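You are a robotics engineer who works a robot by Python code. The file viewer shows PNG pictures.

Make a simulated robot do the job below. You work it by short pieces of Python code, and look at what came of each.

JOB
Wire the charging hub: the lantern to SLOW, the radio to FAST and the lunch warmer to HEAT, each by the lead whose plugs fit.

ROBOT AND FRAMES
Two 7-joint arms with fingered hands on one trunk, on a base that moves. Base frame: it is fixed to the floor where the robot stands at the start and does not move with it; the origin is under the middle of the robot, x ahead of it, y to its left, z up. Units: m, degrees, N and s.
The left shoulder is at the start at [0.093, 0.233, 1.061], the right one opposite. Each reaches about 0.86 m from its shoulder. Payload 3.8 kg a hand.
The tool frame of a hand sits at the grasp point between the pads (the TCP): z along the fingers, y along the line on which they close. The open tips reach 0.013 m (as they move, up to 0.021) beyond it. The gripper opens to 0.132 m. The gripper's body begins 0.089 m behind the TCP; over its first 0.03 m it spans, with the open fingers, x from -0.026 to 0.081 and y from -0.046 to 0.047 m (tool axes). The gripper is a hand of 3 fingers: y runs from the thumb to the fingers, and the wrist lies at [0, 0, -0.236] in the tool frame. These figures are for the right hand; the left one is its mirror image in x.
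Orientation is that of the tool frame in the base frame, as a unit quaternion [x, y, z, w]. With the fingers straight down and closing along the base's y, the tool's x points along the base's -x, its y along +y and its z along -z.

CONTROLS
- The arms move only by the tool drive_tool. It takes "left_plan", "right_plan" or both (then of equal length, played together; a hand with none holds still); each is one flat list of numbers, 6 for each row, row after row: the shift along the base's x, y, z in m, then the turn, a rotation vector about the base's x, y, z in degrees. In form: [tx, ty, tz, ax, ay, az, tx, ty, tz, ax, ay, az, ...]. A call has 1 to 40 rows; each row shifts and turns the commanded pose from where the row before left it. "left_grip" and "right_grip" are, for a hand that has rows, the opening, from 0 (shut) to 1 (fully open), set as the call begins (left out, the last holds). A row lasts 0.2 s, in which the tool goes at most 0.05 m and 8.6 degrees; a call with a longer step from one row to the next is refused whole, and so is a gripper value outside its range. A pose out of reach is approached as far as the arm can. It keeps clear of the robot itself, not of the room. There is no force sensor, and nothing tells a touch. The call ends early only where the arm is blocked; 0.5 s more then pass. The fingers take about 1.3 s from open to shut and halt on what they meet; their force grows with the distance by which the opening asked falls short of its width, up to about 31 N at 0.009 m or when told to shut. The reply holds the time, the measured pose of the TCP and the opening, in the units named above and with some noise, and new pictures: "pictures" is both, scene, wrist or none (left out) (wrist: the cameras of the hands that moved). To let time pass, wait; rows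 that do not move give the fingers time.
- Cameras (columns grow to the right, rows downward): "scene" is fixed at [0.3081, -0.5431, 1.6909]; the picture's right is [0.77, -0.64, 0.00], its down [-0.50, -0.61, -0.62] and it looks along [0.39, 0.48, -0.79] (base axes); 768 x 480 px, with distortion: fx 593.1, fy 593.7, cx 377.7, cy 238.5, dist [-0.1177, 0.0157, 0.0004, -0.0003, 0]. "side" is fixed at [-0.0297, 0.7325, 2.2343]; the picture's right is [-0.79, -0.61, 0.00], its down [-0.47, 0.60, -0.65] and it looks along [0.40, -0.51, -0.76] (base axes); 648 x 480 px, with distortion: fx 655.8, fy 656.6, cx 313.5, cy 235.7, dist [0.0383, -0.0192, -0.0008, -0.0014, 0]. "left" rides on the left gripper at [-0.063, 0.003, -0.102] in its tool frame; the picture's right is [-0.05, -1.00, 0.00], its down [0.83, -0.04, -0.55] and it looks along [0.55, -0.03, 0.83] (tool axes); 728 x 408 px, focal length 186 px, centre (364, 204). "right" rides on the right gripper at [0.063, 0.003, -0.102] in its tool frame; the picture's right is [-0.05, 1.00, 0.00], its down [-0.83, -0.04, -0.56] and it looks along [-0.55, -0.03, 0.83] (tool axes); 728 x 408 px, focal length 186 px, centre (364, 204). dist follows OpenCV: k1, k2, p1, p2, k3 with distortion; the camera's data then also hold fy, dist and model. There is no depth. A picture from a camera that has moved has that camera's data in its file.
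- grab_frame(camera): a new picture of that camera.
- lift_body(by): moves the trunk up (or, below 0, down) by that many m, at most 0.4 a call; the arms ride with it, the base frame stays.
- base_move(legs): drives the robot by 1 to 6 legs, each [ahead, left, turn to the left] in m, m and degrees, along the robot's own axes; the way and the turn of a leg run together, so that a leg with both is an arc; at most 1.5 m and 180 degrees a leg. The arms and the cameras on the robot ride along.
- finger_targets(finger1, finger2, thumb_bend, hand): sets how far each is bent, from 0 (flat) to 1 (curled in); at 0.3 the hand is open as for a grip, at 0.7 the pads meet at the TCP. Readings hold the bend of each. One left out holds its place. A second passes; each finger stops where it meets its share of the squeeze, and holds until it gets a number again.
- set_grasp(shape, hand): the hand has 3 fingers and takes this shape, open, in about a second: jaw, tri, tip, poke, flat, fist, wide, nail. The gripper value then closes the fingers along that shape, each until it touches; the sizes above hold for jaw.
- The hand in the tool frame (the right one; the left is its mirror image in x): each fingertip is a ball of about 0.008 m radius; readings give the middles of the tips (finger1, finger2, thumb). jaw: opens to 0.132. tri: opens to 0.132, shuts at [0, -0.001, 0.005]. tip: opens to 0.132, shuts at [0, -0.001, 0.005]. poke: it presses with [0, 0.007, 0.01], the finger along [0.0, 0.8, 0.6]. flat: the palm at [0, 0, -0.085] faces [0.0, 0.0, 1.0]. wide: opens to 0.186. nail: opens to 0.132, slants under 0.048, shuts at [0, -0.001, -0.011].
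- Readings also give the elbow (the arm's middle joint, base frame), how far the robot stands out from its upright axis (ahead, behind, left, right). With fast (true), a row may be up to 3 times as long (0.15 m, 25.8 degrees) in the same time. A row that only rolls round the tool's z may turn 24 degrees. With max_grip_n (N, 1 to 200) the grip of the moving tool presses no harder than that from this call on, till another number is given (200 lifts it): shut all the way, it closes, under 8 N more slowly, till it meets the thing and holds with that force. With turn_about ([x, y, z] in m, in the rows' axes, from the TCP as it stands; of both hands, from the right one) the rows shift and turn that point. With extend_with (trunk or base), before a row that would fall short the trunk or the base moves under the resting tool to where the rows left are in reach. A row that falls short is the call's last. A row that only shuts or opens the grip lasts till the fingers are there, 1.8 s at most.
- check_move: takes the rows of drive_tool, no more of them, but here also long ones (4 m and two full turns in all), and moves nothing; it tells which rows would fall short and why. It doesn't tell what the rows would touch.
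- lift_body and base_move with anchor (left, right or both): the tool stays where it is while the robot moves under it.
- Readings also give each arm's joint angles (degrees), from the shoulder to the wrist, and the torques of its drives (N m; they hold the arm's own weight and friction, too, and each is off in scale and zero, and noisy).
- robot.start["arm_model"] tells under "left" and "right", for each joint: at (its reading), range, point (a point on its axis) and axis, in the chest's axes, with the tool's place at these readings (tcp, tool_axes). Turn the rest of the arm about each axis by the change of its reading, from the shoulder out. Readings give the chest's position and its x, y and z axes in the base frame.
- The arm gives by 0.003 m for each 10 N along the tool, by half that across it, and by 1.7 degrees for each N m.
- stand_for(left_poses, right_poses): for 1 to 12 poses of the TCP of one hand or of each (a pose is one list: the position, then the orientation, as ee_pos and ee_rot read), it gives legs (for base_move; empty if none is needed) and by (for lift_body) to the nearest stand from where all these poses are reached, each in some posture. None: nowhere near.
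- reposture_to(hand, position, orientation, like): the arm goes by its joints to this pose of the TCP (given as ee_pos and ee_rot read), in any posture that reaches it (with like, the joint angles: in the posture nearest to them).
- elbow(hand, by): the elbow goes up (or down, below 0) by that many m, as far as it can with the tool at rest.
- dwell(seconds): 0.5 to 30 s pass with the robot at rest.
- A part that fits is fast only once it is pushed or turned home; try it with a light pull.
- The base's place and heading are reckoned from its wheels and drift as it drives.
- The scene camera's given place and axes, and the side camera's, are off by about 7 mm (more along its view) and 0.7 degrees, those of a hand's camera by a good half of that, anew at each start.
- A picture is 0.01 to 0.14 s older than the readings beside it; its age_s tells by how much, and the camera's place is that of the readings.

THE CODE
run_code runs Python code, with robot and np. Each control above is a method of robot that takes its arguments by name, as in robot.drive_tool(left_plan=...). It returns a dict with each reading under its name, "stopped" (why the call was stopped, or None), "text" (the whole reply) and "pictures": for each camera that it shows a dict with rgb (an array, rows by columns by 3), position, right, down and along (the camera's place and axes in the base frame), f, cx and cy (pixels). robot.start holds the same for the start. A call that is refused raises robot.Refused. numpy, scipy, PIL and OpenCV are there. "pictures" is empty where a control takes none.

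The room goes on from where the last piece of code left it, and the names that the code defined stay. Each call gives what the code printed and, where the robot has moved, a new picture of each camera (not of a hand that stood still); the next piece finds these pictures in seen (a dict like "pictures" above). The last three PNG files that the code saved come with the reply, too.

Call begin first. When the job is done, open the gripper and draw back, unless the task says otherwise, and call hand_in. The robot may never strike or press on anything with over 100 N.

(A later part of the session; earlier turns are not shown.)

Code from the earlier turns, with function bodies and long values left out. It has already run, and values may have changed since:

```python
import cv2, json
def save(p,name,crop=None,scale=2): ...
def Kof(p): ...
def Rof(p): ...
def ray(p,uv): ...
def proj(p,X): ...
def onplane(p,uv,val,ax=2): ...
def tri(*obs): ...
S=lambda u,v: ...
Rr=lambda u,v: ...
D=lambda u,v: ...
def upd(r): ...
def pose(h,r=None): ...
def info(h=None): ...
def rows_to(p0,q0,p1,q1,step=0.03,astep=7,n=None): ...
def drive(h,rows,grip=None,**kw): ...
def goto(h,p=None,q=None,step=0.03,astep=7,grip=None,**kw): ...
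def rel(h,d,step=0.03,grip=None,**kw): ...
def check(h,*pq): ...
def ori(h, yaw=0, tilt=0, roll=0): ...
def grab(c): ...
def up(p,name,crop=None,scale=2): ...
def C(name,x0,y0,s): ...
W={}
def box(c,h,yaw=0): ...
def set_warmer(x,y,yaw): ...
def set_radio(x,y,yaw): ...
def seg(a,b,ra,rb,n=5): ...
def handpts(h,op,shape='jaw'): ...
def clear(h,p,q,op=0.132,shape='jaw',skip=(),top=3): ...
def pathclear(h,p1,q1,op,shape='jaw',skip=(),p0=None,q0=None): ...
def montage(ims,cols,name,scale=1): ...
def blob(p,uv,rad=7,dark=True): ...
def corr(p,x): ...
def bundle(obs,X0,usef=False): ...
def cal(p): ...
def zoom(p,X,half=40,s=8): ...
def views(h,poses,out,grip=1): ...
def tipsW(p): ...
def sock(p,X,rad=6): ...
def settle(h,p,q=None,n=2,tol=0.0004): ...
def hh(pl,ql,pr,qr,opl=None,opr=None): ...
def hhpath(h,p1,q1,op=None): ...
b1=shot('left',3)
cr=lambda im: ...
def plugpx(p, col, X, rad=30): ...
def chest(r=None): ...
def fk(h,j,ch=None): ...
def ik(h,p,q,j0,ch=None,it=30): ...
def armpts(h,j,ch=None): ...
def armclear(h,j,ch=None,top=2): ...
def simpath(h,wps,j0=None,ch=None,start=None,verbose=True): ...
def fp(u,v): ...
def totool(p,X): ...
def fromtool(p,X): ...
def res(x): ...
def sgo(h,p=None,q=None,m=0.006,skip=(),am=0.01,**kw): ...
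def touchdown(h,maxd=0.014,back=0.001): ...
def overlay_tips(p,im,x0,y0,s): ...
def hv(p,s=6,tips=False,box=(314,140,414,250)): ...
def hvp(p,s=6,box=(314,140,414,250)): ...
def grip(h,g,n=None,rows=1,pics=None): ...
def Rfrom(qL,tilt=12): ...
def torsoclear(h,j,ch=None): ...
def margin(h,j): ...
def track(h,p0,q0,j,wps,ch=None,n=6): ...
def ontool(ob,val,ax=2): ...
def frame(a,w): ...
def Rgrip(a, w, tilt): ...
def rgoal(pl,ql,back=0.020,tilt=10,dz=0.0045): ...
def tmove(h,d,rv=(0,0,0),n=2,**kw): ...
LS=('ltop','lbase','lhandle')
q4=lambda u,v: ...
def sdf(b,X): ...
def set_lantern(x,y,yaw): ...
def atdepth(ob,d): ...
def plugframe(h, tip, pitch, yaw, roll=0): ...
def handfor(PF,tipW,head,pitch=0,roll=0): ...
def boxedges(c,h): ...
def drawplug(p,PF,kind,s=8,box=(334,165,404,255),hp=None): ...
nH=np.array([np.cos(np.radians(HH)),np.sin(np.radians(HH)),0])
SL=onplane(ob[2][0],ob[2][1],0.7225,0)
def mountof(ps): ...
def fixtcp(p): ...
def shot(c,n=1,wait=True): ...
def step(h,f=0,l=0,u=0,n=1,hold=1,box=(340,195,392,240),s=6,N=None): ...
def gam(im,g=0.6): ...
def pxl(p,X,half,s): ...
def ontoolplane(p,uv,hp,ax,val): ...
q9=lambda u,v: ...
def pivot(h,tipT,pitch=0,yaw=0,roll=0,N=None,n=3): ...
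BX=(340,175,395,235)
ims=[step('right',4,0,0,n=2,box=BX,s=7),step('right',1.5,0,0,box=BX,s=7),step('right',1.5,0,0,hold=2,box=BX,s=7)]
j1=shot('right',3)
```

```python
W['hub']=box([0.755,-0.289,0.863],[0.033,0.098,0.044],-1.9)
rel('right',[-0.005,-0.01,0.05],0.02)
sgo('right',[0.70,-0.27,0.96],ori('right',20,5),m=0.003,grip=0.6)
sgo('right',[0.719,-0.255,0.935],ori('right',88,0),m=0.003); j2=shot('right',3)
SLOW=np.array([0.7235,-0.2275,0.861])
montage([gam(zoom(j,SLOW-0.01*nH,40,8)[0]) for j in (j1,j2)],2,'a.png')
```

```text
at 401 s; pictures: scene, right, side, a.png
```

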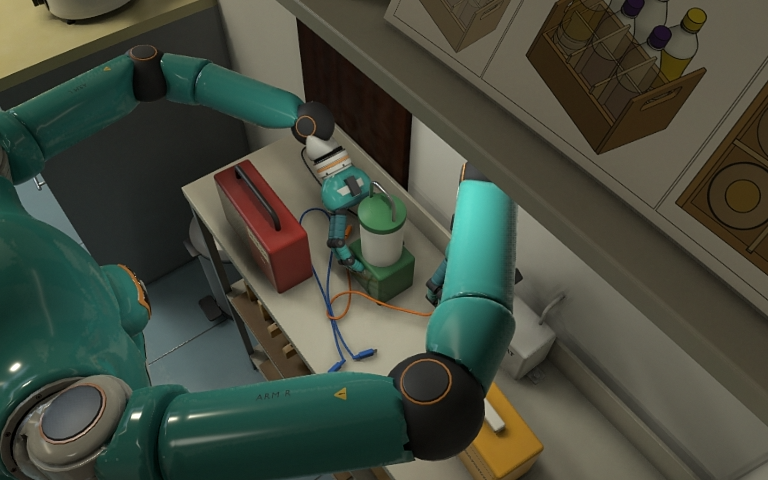

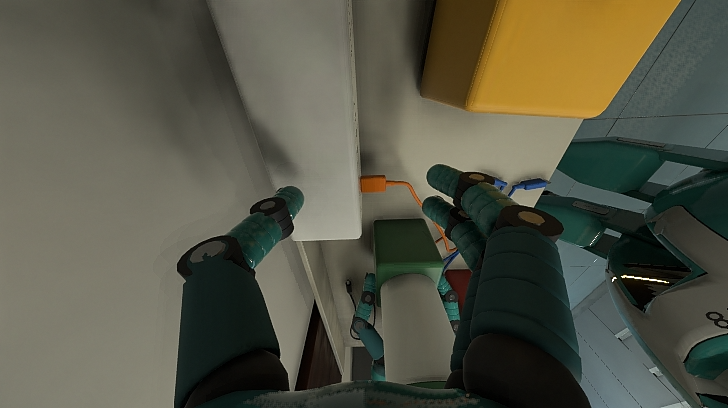

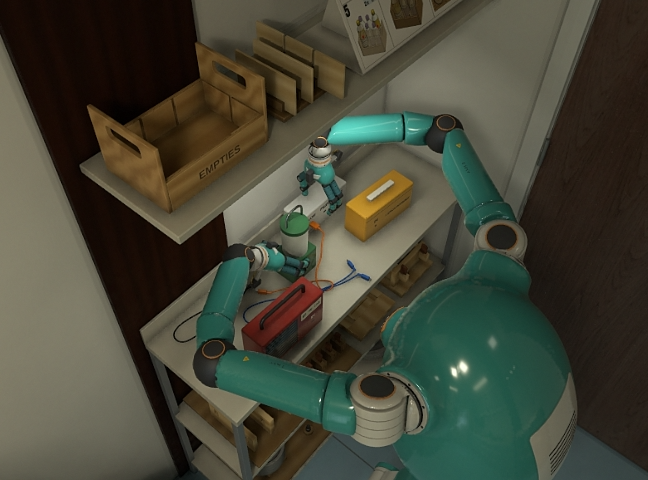

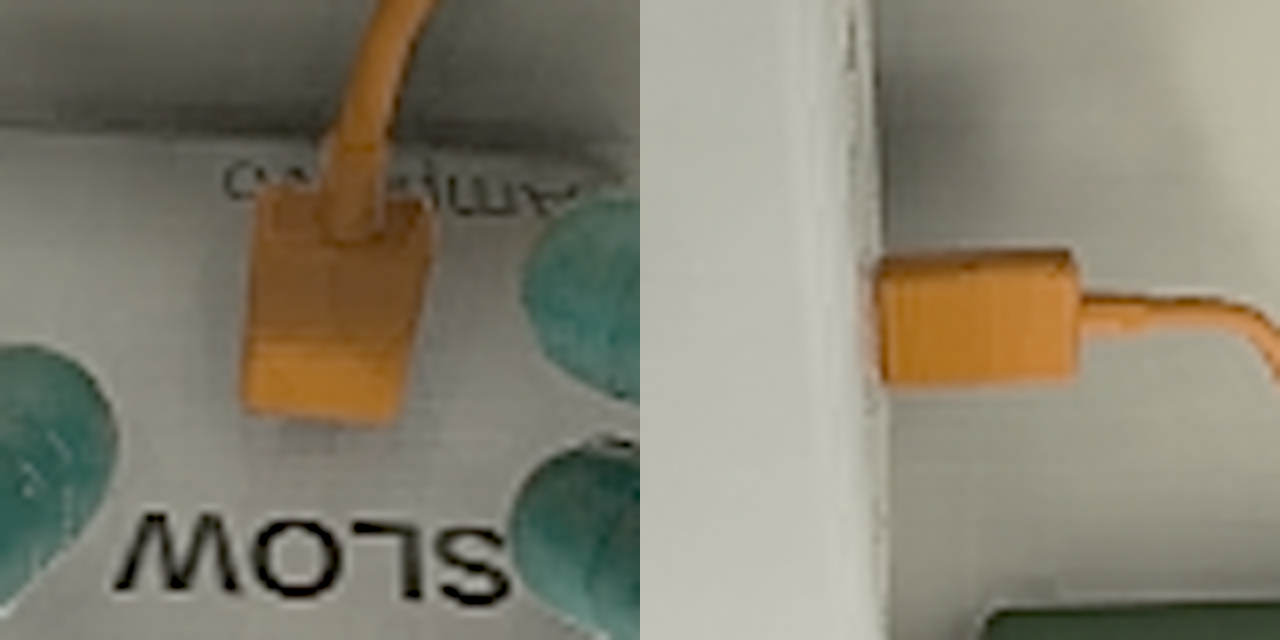

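```python
grip('left',0.82)
pl,ql=pose('left'); sgo('left',pl+[0,0.075,0.05],ql,skip=LS,step=0.02)
sgo('left',[0.6,0.12,1.08],ori('left',-60,25),grip=0.3)
sgo('right',[0.66,-0.27,0.98],ori('right',30,5),grip=0.25)
sgo('right',[0.57,-0.22,0.93],ori('right',-20,5)); b1=shot('right',2)
sc=shot('scene',2)
save(gam(b1['rgb'][0:260,250:620],0.8),'a.png',None,3)
```

```text
grip 0.1076 [[-0.0123, 0.0611, 0.0051], [0.0119, 0.0631, 0.0045], [0.0001, -0.0643, 0.0041]] [0.37, 0.37, 0.38]
Traceback (most recent call last):
  File "code85", line 3, in <module>
    pl,ql=pose('left'); sgo('left',pl+[0,0.075,0.05],ql,skip=LS,step=0.02)
                        ~~~^^^^^^^^^^^^^^^^^^^^^^^^^^^^^^^^^^^^^^^^^^^^^^^
  File "code38", line 7, in sgo
    if c[0]<m: raise Exception('too close %s'%(c,))
               ^^^^^^^^^^^^^^^^^^^^^^^^^^^^^^^^^^^^
Exception: too close (0.0007, 'radio')
at 403 s; pictures: scene, left, side
```

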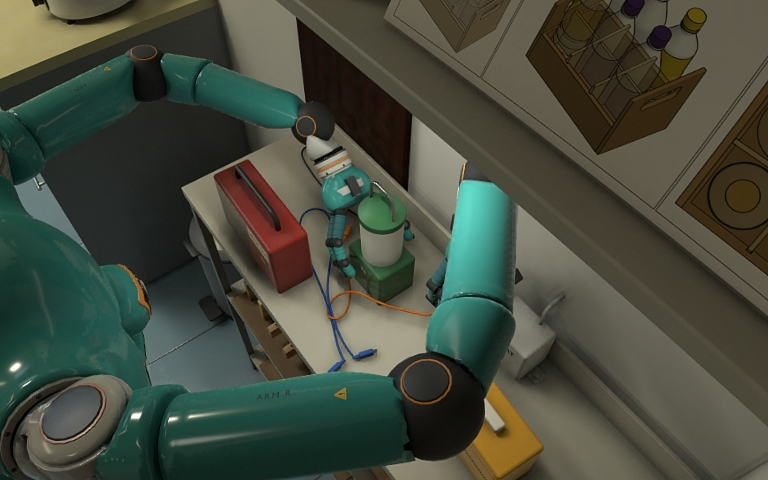

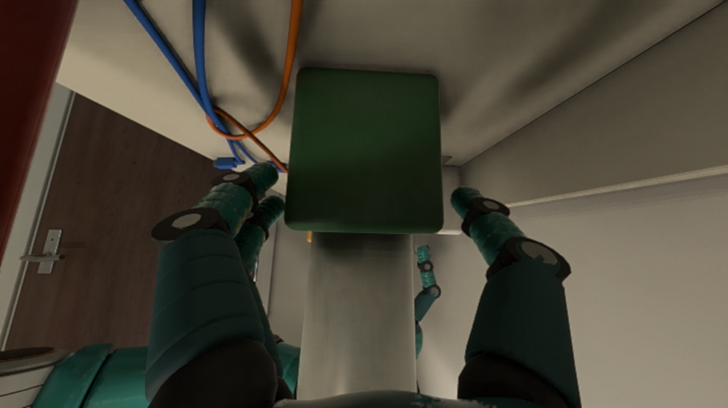

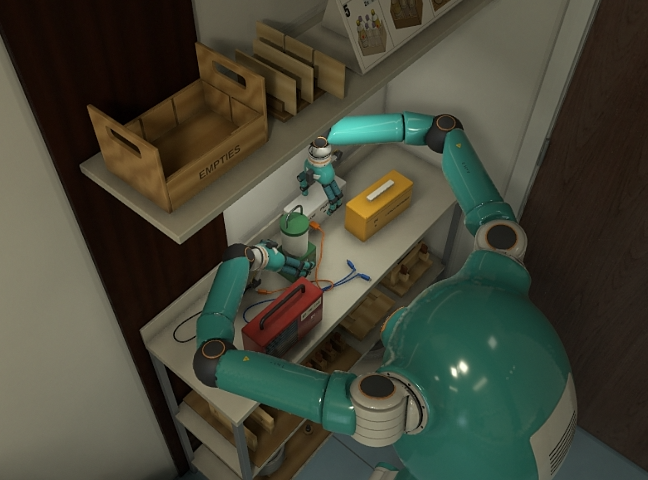

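```python
pl,ql=pose('left'); sgo('left',pl+[0.002,0.04,0.06],ql,skip=('lbase',),step=0.02,m=0.004)
sgo('left',pl+[0.01,0.09,0.12],ql,step=0.03)
sgo('left',[0.6,0.12,1.08],ori('left',-60,25),grip=0.3)
sgo('right',[0.66,-0.27,0.98],ori('right',30,5),grip=0.25)
sgo('right',[0.57,-0.22,0.93],ori('right',-20,5)); b1=shot('right',2)
save(gam(b1['rgb'][0:260,250:620],0.8),'a.png',None,3)
```

```text
goto err left [0.0026 0.001  0.0045] 0.23091758427991937
goto err left [-0.0011 -0.0002 -0.0039] 0.23091758427991937
goto err right [ 0.0025 -0.0012  0.0044] 0.4938039192591676
at 412 s; pictures: scene, right, left, side, a.png
```

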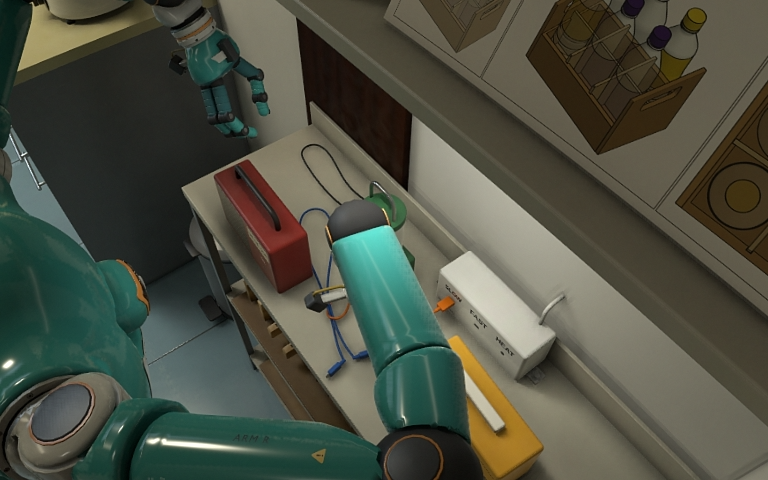

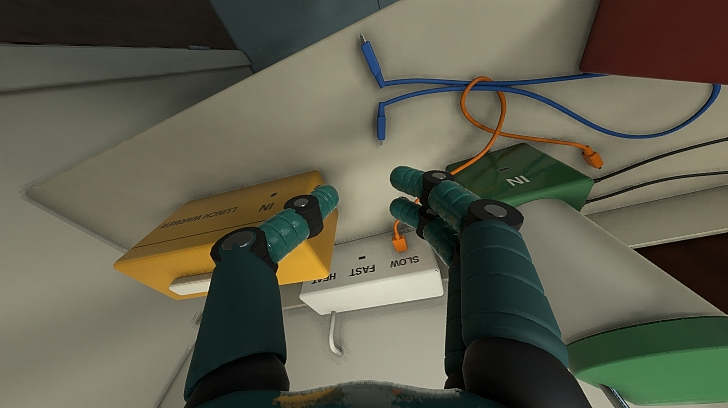

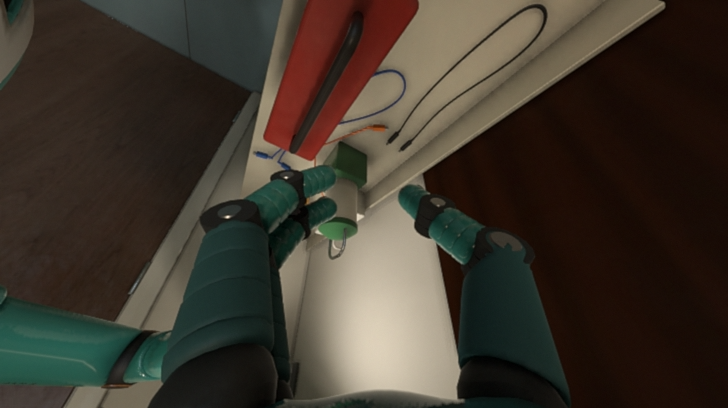

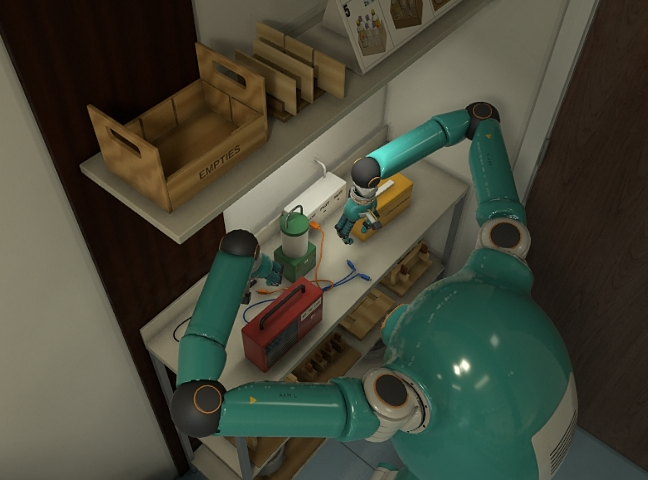

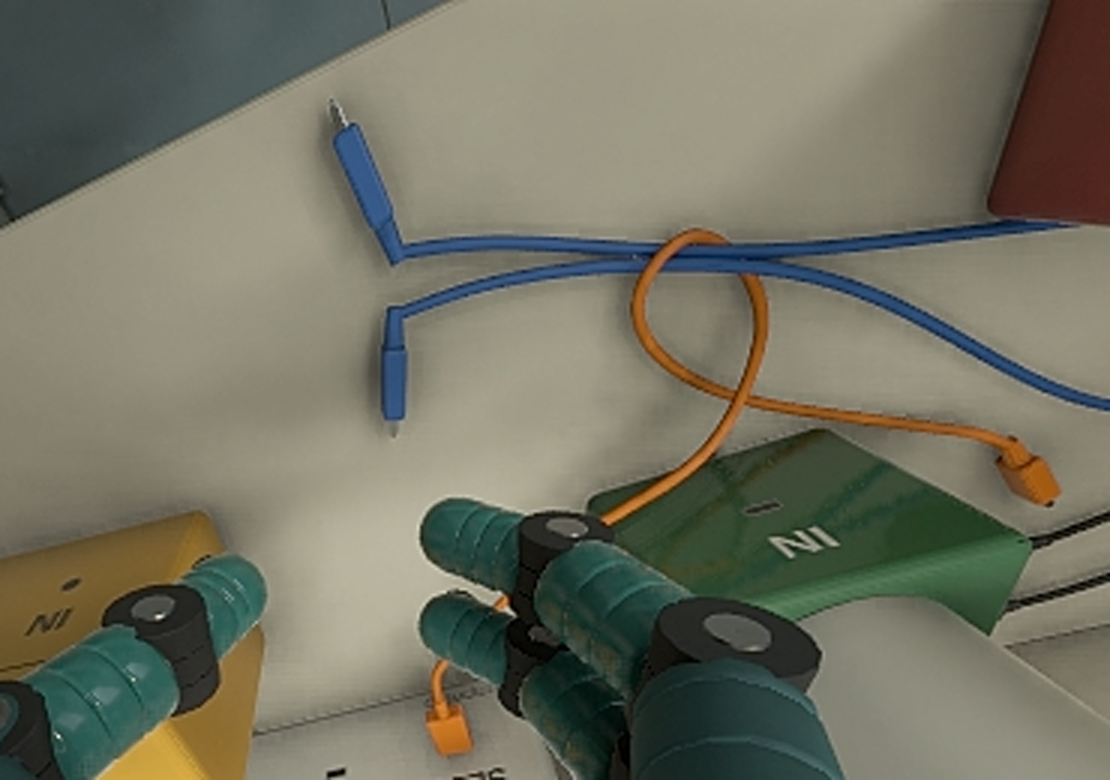

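```python
import inspect
print(W.keys())
s=shot('scene'); sd=shot('side')
save(s['rgb'],'s.png'); save(sd['rgb'],'sd.png')
```

```text
dict_keys(['table', 'wall', 'rwall', 'shelf', 'hub', 'lbase', 'ltop', 'lhandle', 'warmer', 'whandle', 'radio', 'rhandle', 'splash'])
at 413 s; pictures: scene, side, s.png, sd.png
```

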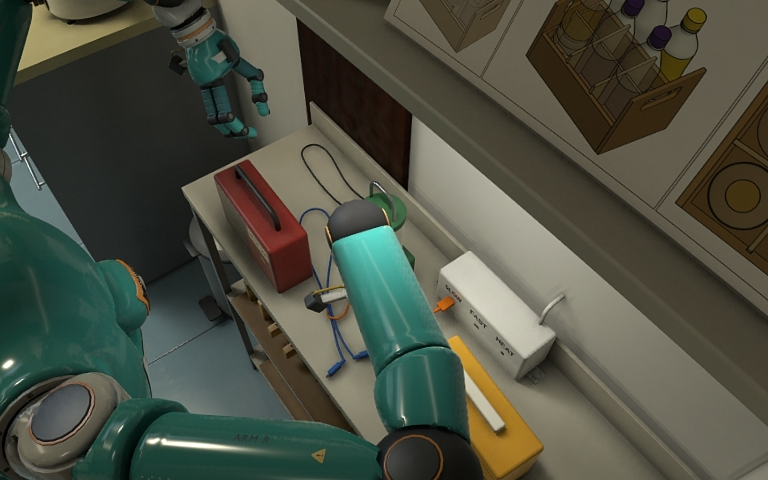

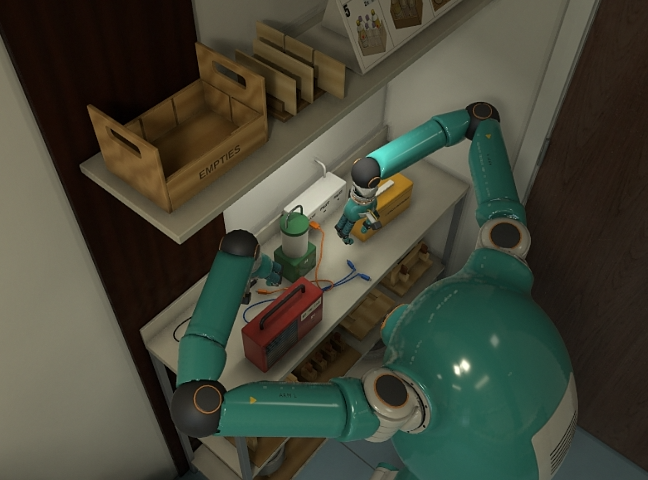

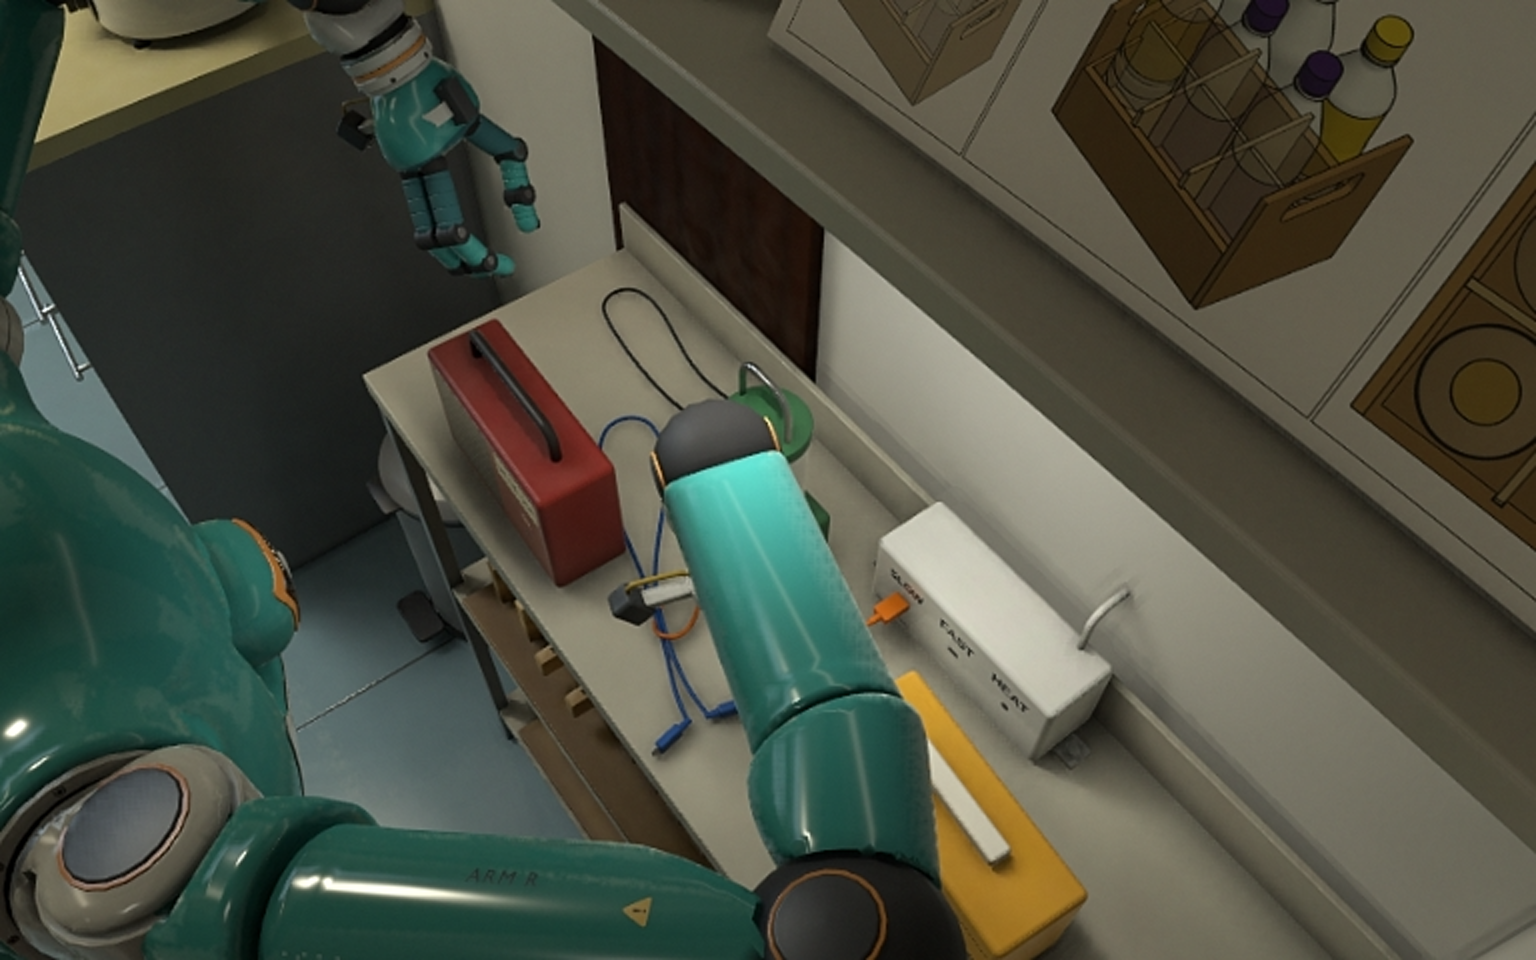

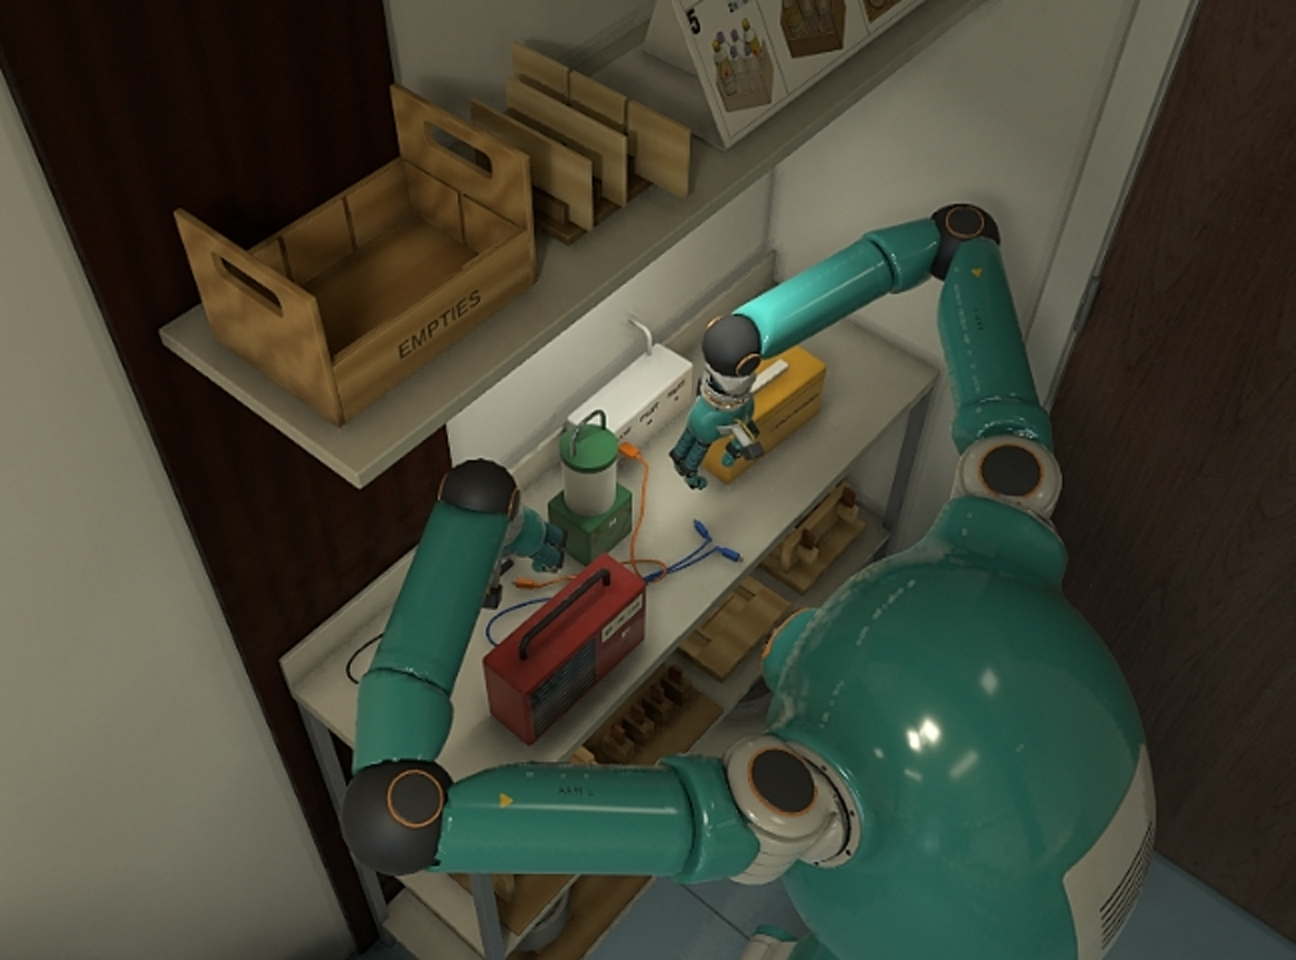

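```python
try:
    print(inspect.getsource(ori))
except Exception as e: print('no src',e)
for k,v in W.items(): print(k, v)
info()
b1=shot('right',2)
save(b1['rgb'],'b1.png')
z=hv(b1,6,False,(330,20,430,160))
print(type(z))
montage([z],1,'z.png')
for uv in [(381,139.5),(381.5,116),(365,43),(376,73)]:
    print(uv, onplane(b1,uv,0.8185+0.010))
```

```text
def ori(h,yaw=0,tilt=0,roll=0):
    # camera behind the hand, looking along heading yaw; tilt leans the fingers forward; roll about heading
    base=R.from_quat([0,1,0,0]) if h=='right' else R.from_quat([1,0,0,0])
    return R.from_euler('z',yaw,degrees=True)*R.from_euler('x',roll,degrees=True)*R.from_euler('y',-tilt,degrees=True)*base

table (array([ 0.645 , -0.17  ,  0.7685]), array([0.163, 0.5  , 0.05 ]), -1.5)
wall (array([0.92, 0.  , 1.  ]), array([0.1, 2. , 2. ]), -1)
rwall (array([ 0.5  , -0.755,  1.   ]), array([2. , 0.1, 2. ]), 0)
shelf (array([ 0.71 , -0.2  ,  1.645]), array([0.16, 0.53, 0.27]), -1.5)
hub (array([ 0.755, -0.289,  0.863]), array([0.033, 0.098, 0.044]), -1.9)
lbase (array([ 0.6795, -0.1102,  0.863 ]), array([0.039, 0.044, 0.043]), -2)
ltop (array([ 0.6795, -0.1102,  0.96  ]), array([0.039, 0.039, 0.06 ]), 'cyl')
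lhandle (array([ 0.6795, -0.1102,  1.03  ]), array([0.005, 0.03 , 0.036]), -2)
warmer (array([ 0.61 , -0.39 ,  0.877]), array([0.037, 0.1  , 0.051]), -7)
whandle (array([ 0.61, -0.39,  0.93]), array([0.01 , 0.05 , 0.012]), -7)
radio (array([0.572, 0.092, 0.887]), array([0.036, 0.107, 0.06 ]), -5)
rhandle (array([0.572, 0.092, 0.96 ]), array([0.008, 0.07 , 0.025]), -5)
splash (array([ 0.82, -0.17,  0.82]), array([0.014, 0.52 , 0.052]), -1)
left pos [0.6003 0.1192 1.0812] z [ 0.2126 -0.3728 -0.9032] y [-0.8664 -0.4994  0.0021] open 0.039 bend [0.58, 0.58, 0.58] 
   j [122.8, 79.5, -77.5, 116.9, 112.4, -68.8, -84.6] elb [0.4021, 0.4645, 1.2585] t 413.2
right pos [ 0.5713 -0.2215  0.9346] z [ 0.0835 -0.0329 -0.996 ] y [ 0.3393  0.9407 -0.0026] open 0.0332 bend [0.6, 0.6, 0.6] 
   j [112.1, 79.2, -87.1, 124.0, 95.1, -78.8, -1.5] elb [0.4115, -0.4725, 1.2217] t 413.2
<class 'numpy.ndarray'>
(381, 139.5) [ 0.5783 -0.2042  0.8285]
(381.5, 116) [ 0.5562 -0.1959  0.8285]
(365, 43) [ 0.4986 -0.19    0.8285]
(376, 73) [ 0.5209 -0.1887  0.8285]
at 414 s; pictures: scene, side, b1.png, z.png
```

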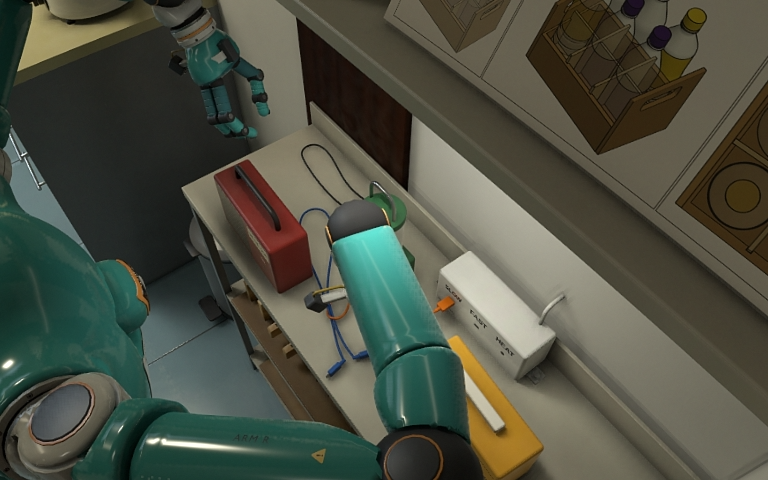

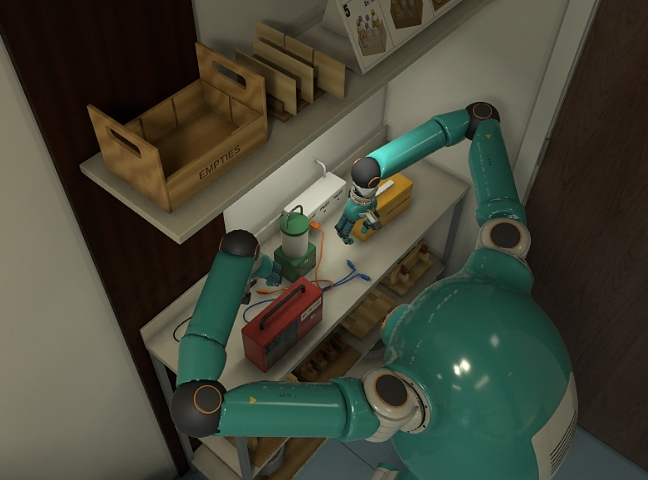

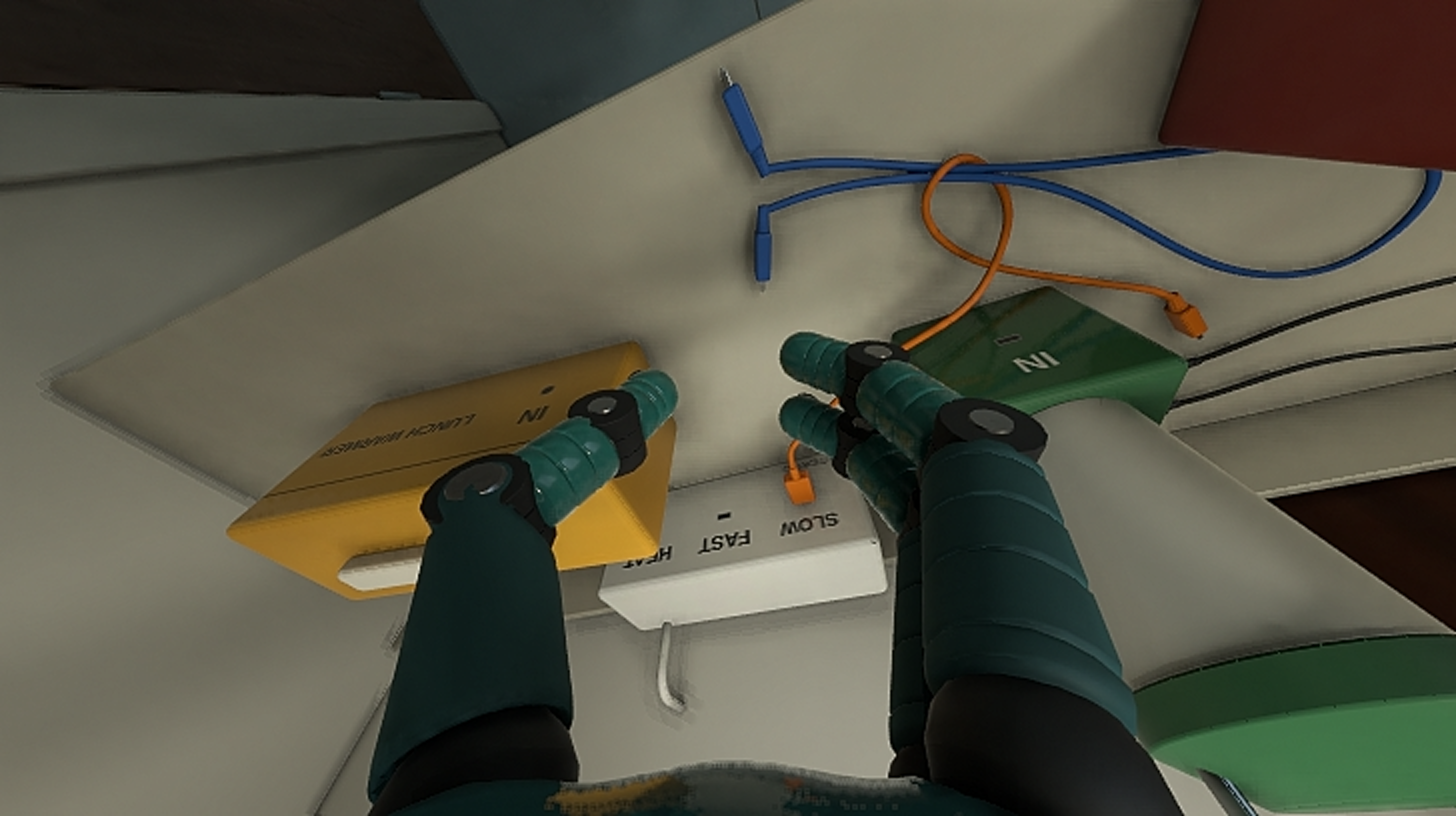

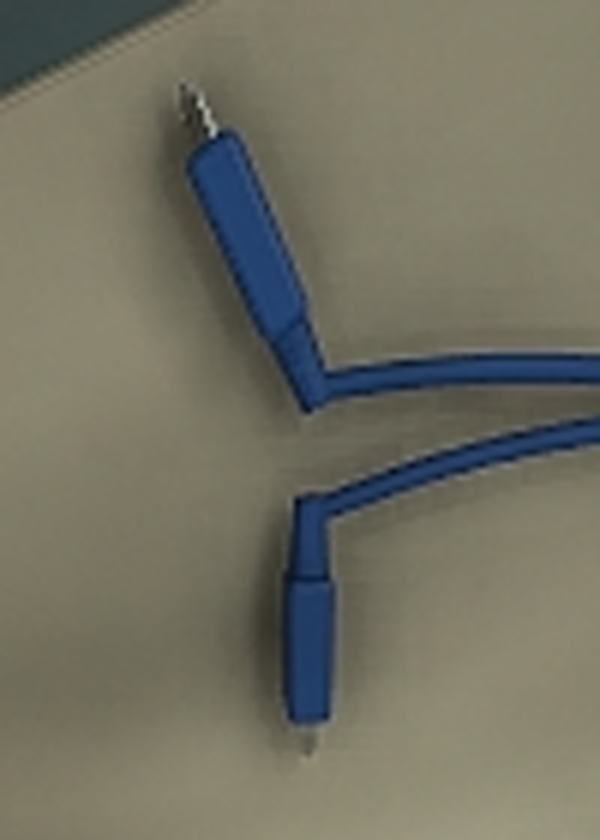

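```python
print(simpath('right',[((0.51,-0.19,0.875),ori('right',3,0)),((0.51,-0.19,0.8365),ori('right',3,0)),((0.525,-0.22,0.845),ori('right',0,0)),((0.525,-0.48,0.845),ori('right',0,0))]))
sgo('right',(0.51,-0.19,0.875),ori('right',3,0))
a1=shot('right',2)
BXW=(324,110,414,230)
montage([hv(a1,7,True,BXW)],1,'z.png')
```

```text
right [ 0.51  -0.19   0.875] j [106.  75. -90. 132.  90. -73. -13.] err 0.000 arm (0.12, 'rwall') hand [(0.0435, 'table')] elb [ 0.43 -0.47  1.2 ]
right [ 0.51   -0.19    0.8365] j [102.  73. -92. 131.  84. -70. -12.] err 0.000 arm (0.11, 'ltop') hand [(0.005, 'table')] elb [ 0.44 -0.46  1.18]
right [ 0.525 -0.22   0.845] j [102.  78. -92. 129.  87. -70. -17.] err 0.000 arm (0.111, 'ltop') hand [(0.0135, 'table')] elb [ 0.42 -0.48  1.18]
right [ 0.525 -0.48   0.845] j [ 94. 108. -97. 110.  98. -63. -70.] err 0.000 arm (0.048, 'rwall') hand [(0.0135, 'table')] elb [ 0.27 -0.55  1.21]
(array([ 94.0576, 107.75  , -97.253 , 110.3133,  98.3299, -62.5945,
       -69.5698]), np.float64(9.186981715825858e-06), (0.048, 'rwall'))
goto err right [-0.0006  0.0003 -0.0032] 0.21139941480472407
at 415 s; pictures: scene, right, side, z.png
```

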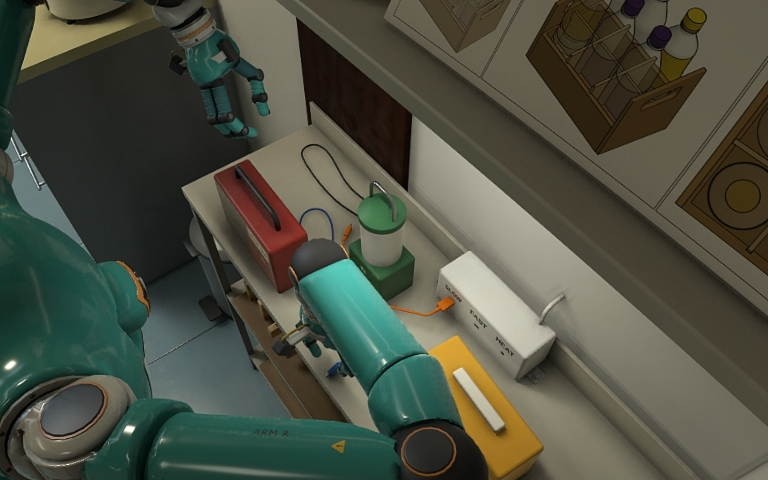

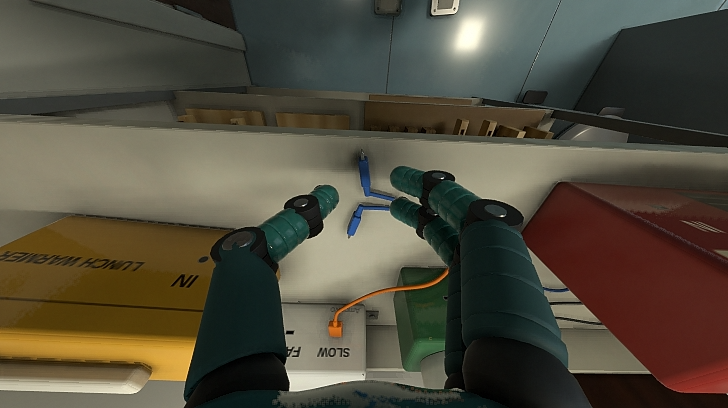

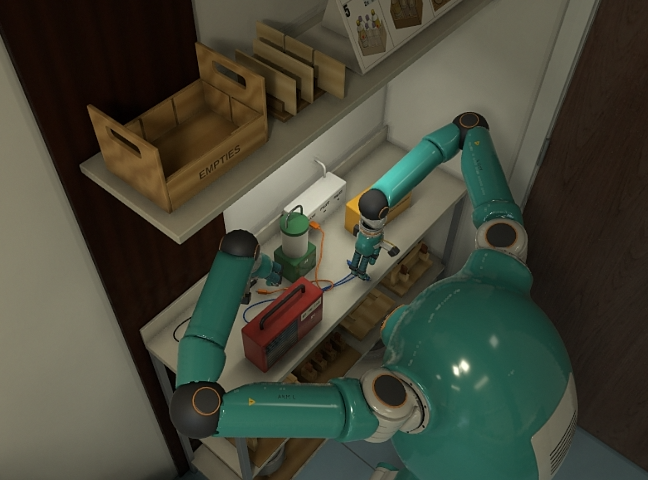

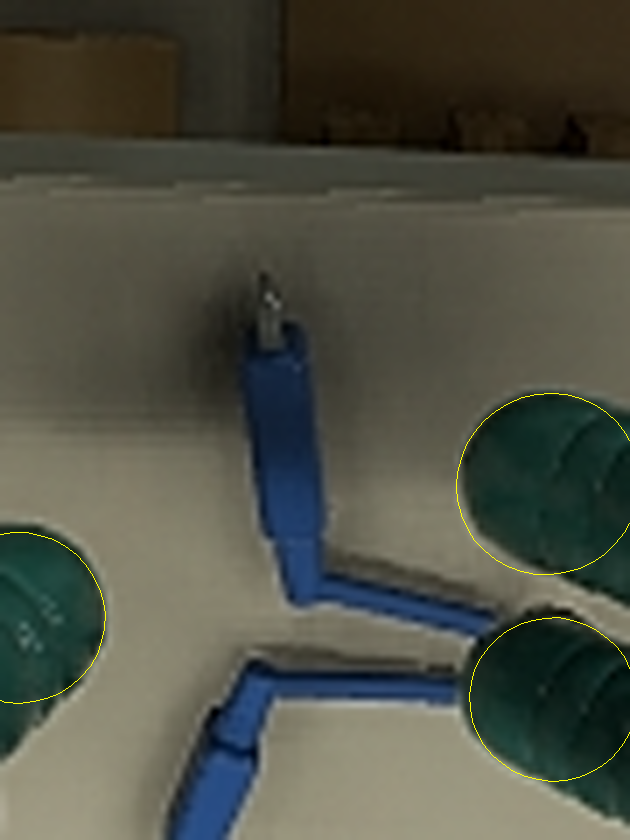

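```python
m=hvp(a1,7,BXW)
f=onplane(*m(275,355),0.831); b=onplane(*m(295,535),0.831); print(f,b,np.linalg.norm(f-b))
c=(f+b)/2; hd=np.degrees(np.arctan2(*(b-f)[1::-1])); print(c,hd)
def pick(h,c,hd,z=0.8365,N=12,tilt=0,skip=()):
    q=ori(h,hd,tilt)
    sgo(h,(c[0],c[1],0.85),q,skip=skip)
    print(settle(h,np.array([c[0],c[1],z]),q))
    p0=shot(h,1); grip(h,0,N); p1=shot(h,1)
    return p0,p1
p0,p1=pick('right',c,hd)
BXH=(324,150,414,240)
montage([hv(p0,6,False,BXH),hv(p1,6,False,BXH)],2,'z.png')
```

```text
[ 0.499  -0.1919  0.831 ] [ 0.5218 -0.1894  0.831 ] 0.022917320817018125
[ 0.5104 -0.1906  0.831 ] 6.155508959378795
[-0.0009  0.      0.001 ]
grip 0.0049 [[0.0117, 0.0115, 0.0047], [-0.0119, 0.0103, 0.005], [-0.0002, -0.0086, 0.003]] [0.68, 0.69, 0.69]
at 422 s; pictures: scene, right, side, z.png
```

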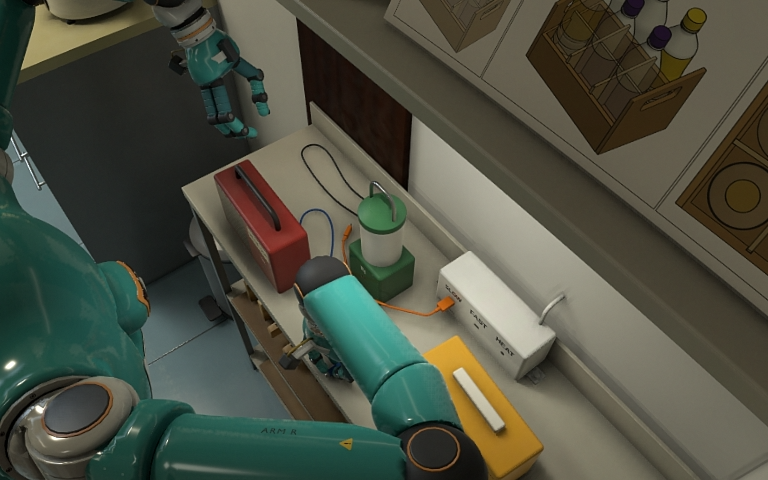

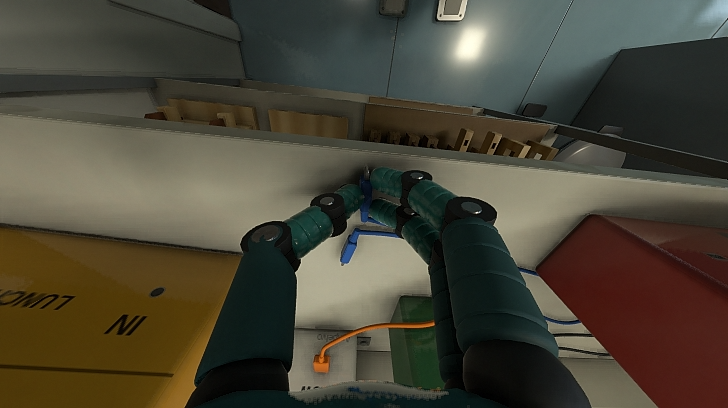

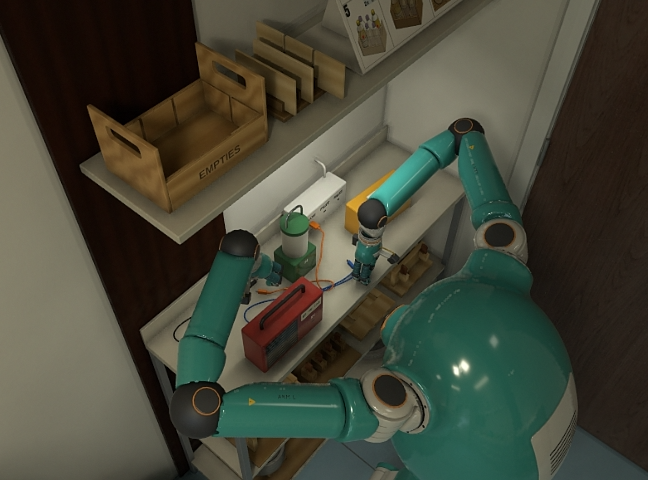

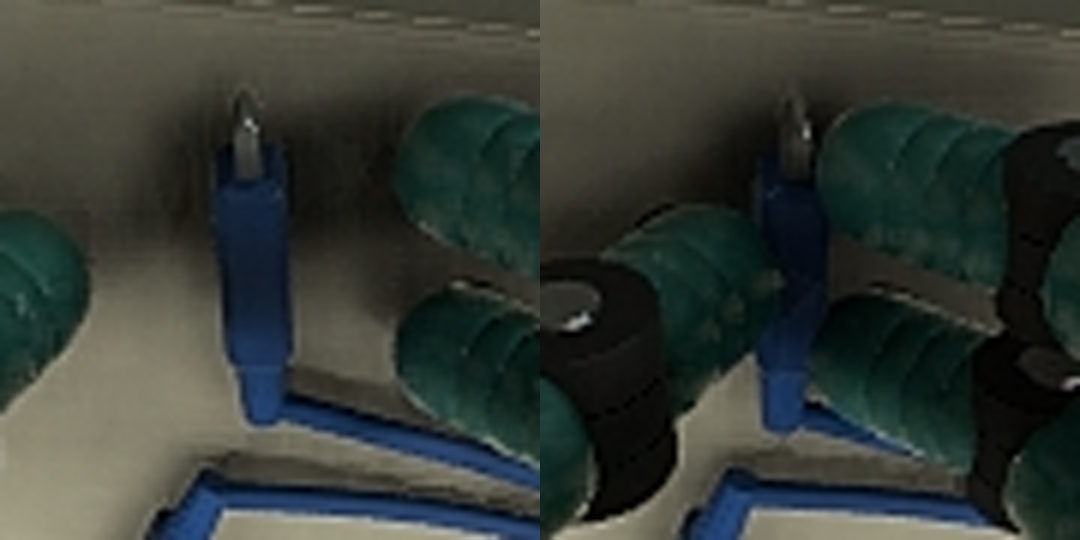

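```python
rel('right',(0,0,0.008),0.008)
sgo('right',(0.51,-0.32,0.846),ori('right',0,0),step=0.015)
s1=shot('side')
sgo('right',(0.518,-0.47,0.846),ori('right',-5,0),step=0.015)
s2=shot('side'); s3=shot('scene')
crop=lambda p,b,s=3: cv2.resize(p['rgb'][b[1]:b[3],b[0]:b[2]],None,fx=s,fy=s,interpolation=cv2.INTER_CUBIC)
montage([crop(s1,(230,170,430,340)),crop(s2,(230,170,430,340))],2,'z.png')
save(s3['rgb'],'s.png',(200,120,560,480),3)
```

```text
goto err right [-0.0005  0.0008  0.0036] 0.47247042434881015
at 429 s; pictures: scene, right, side, z.png, s.png
```

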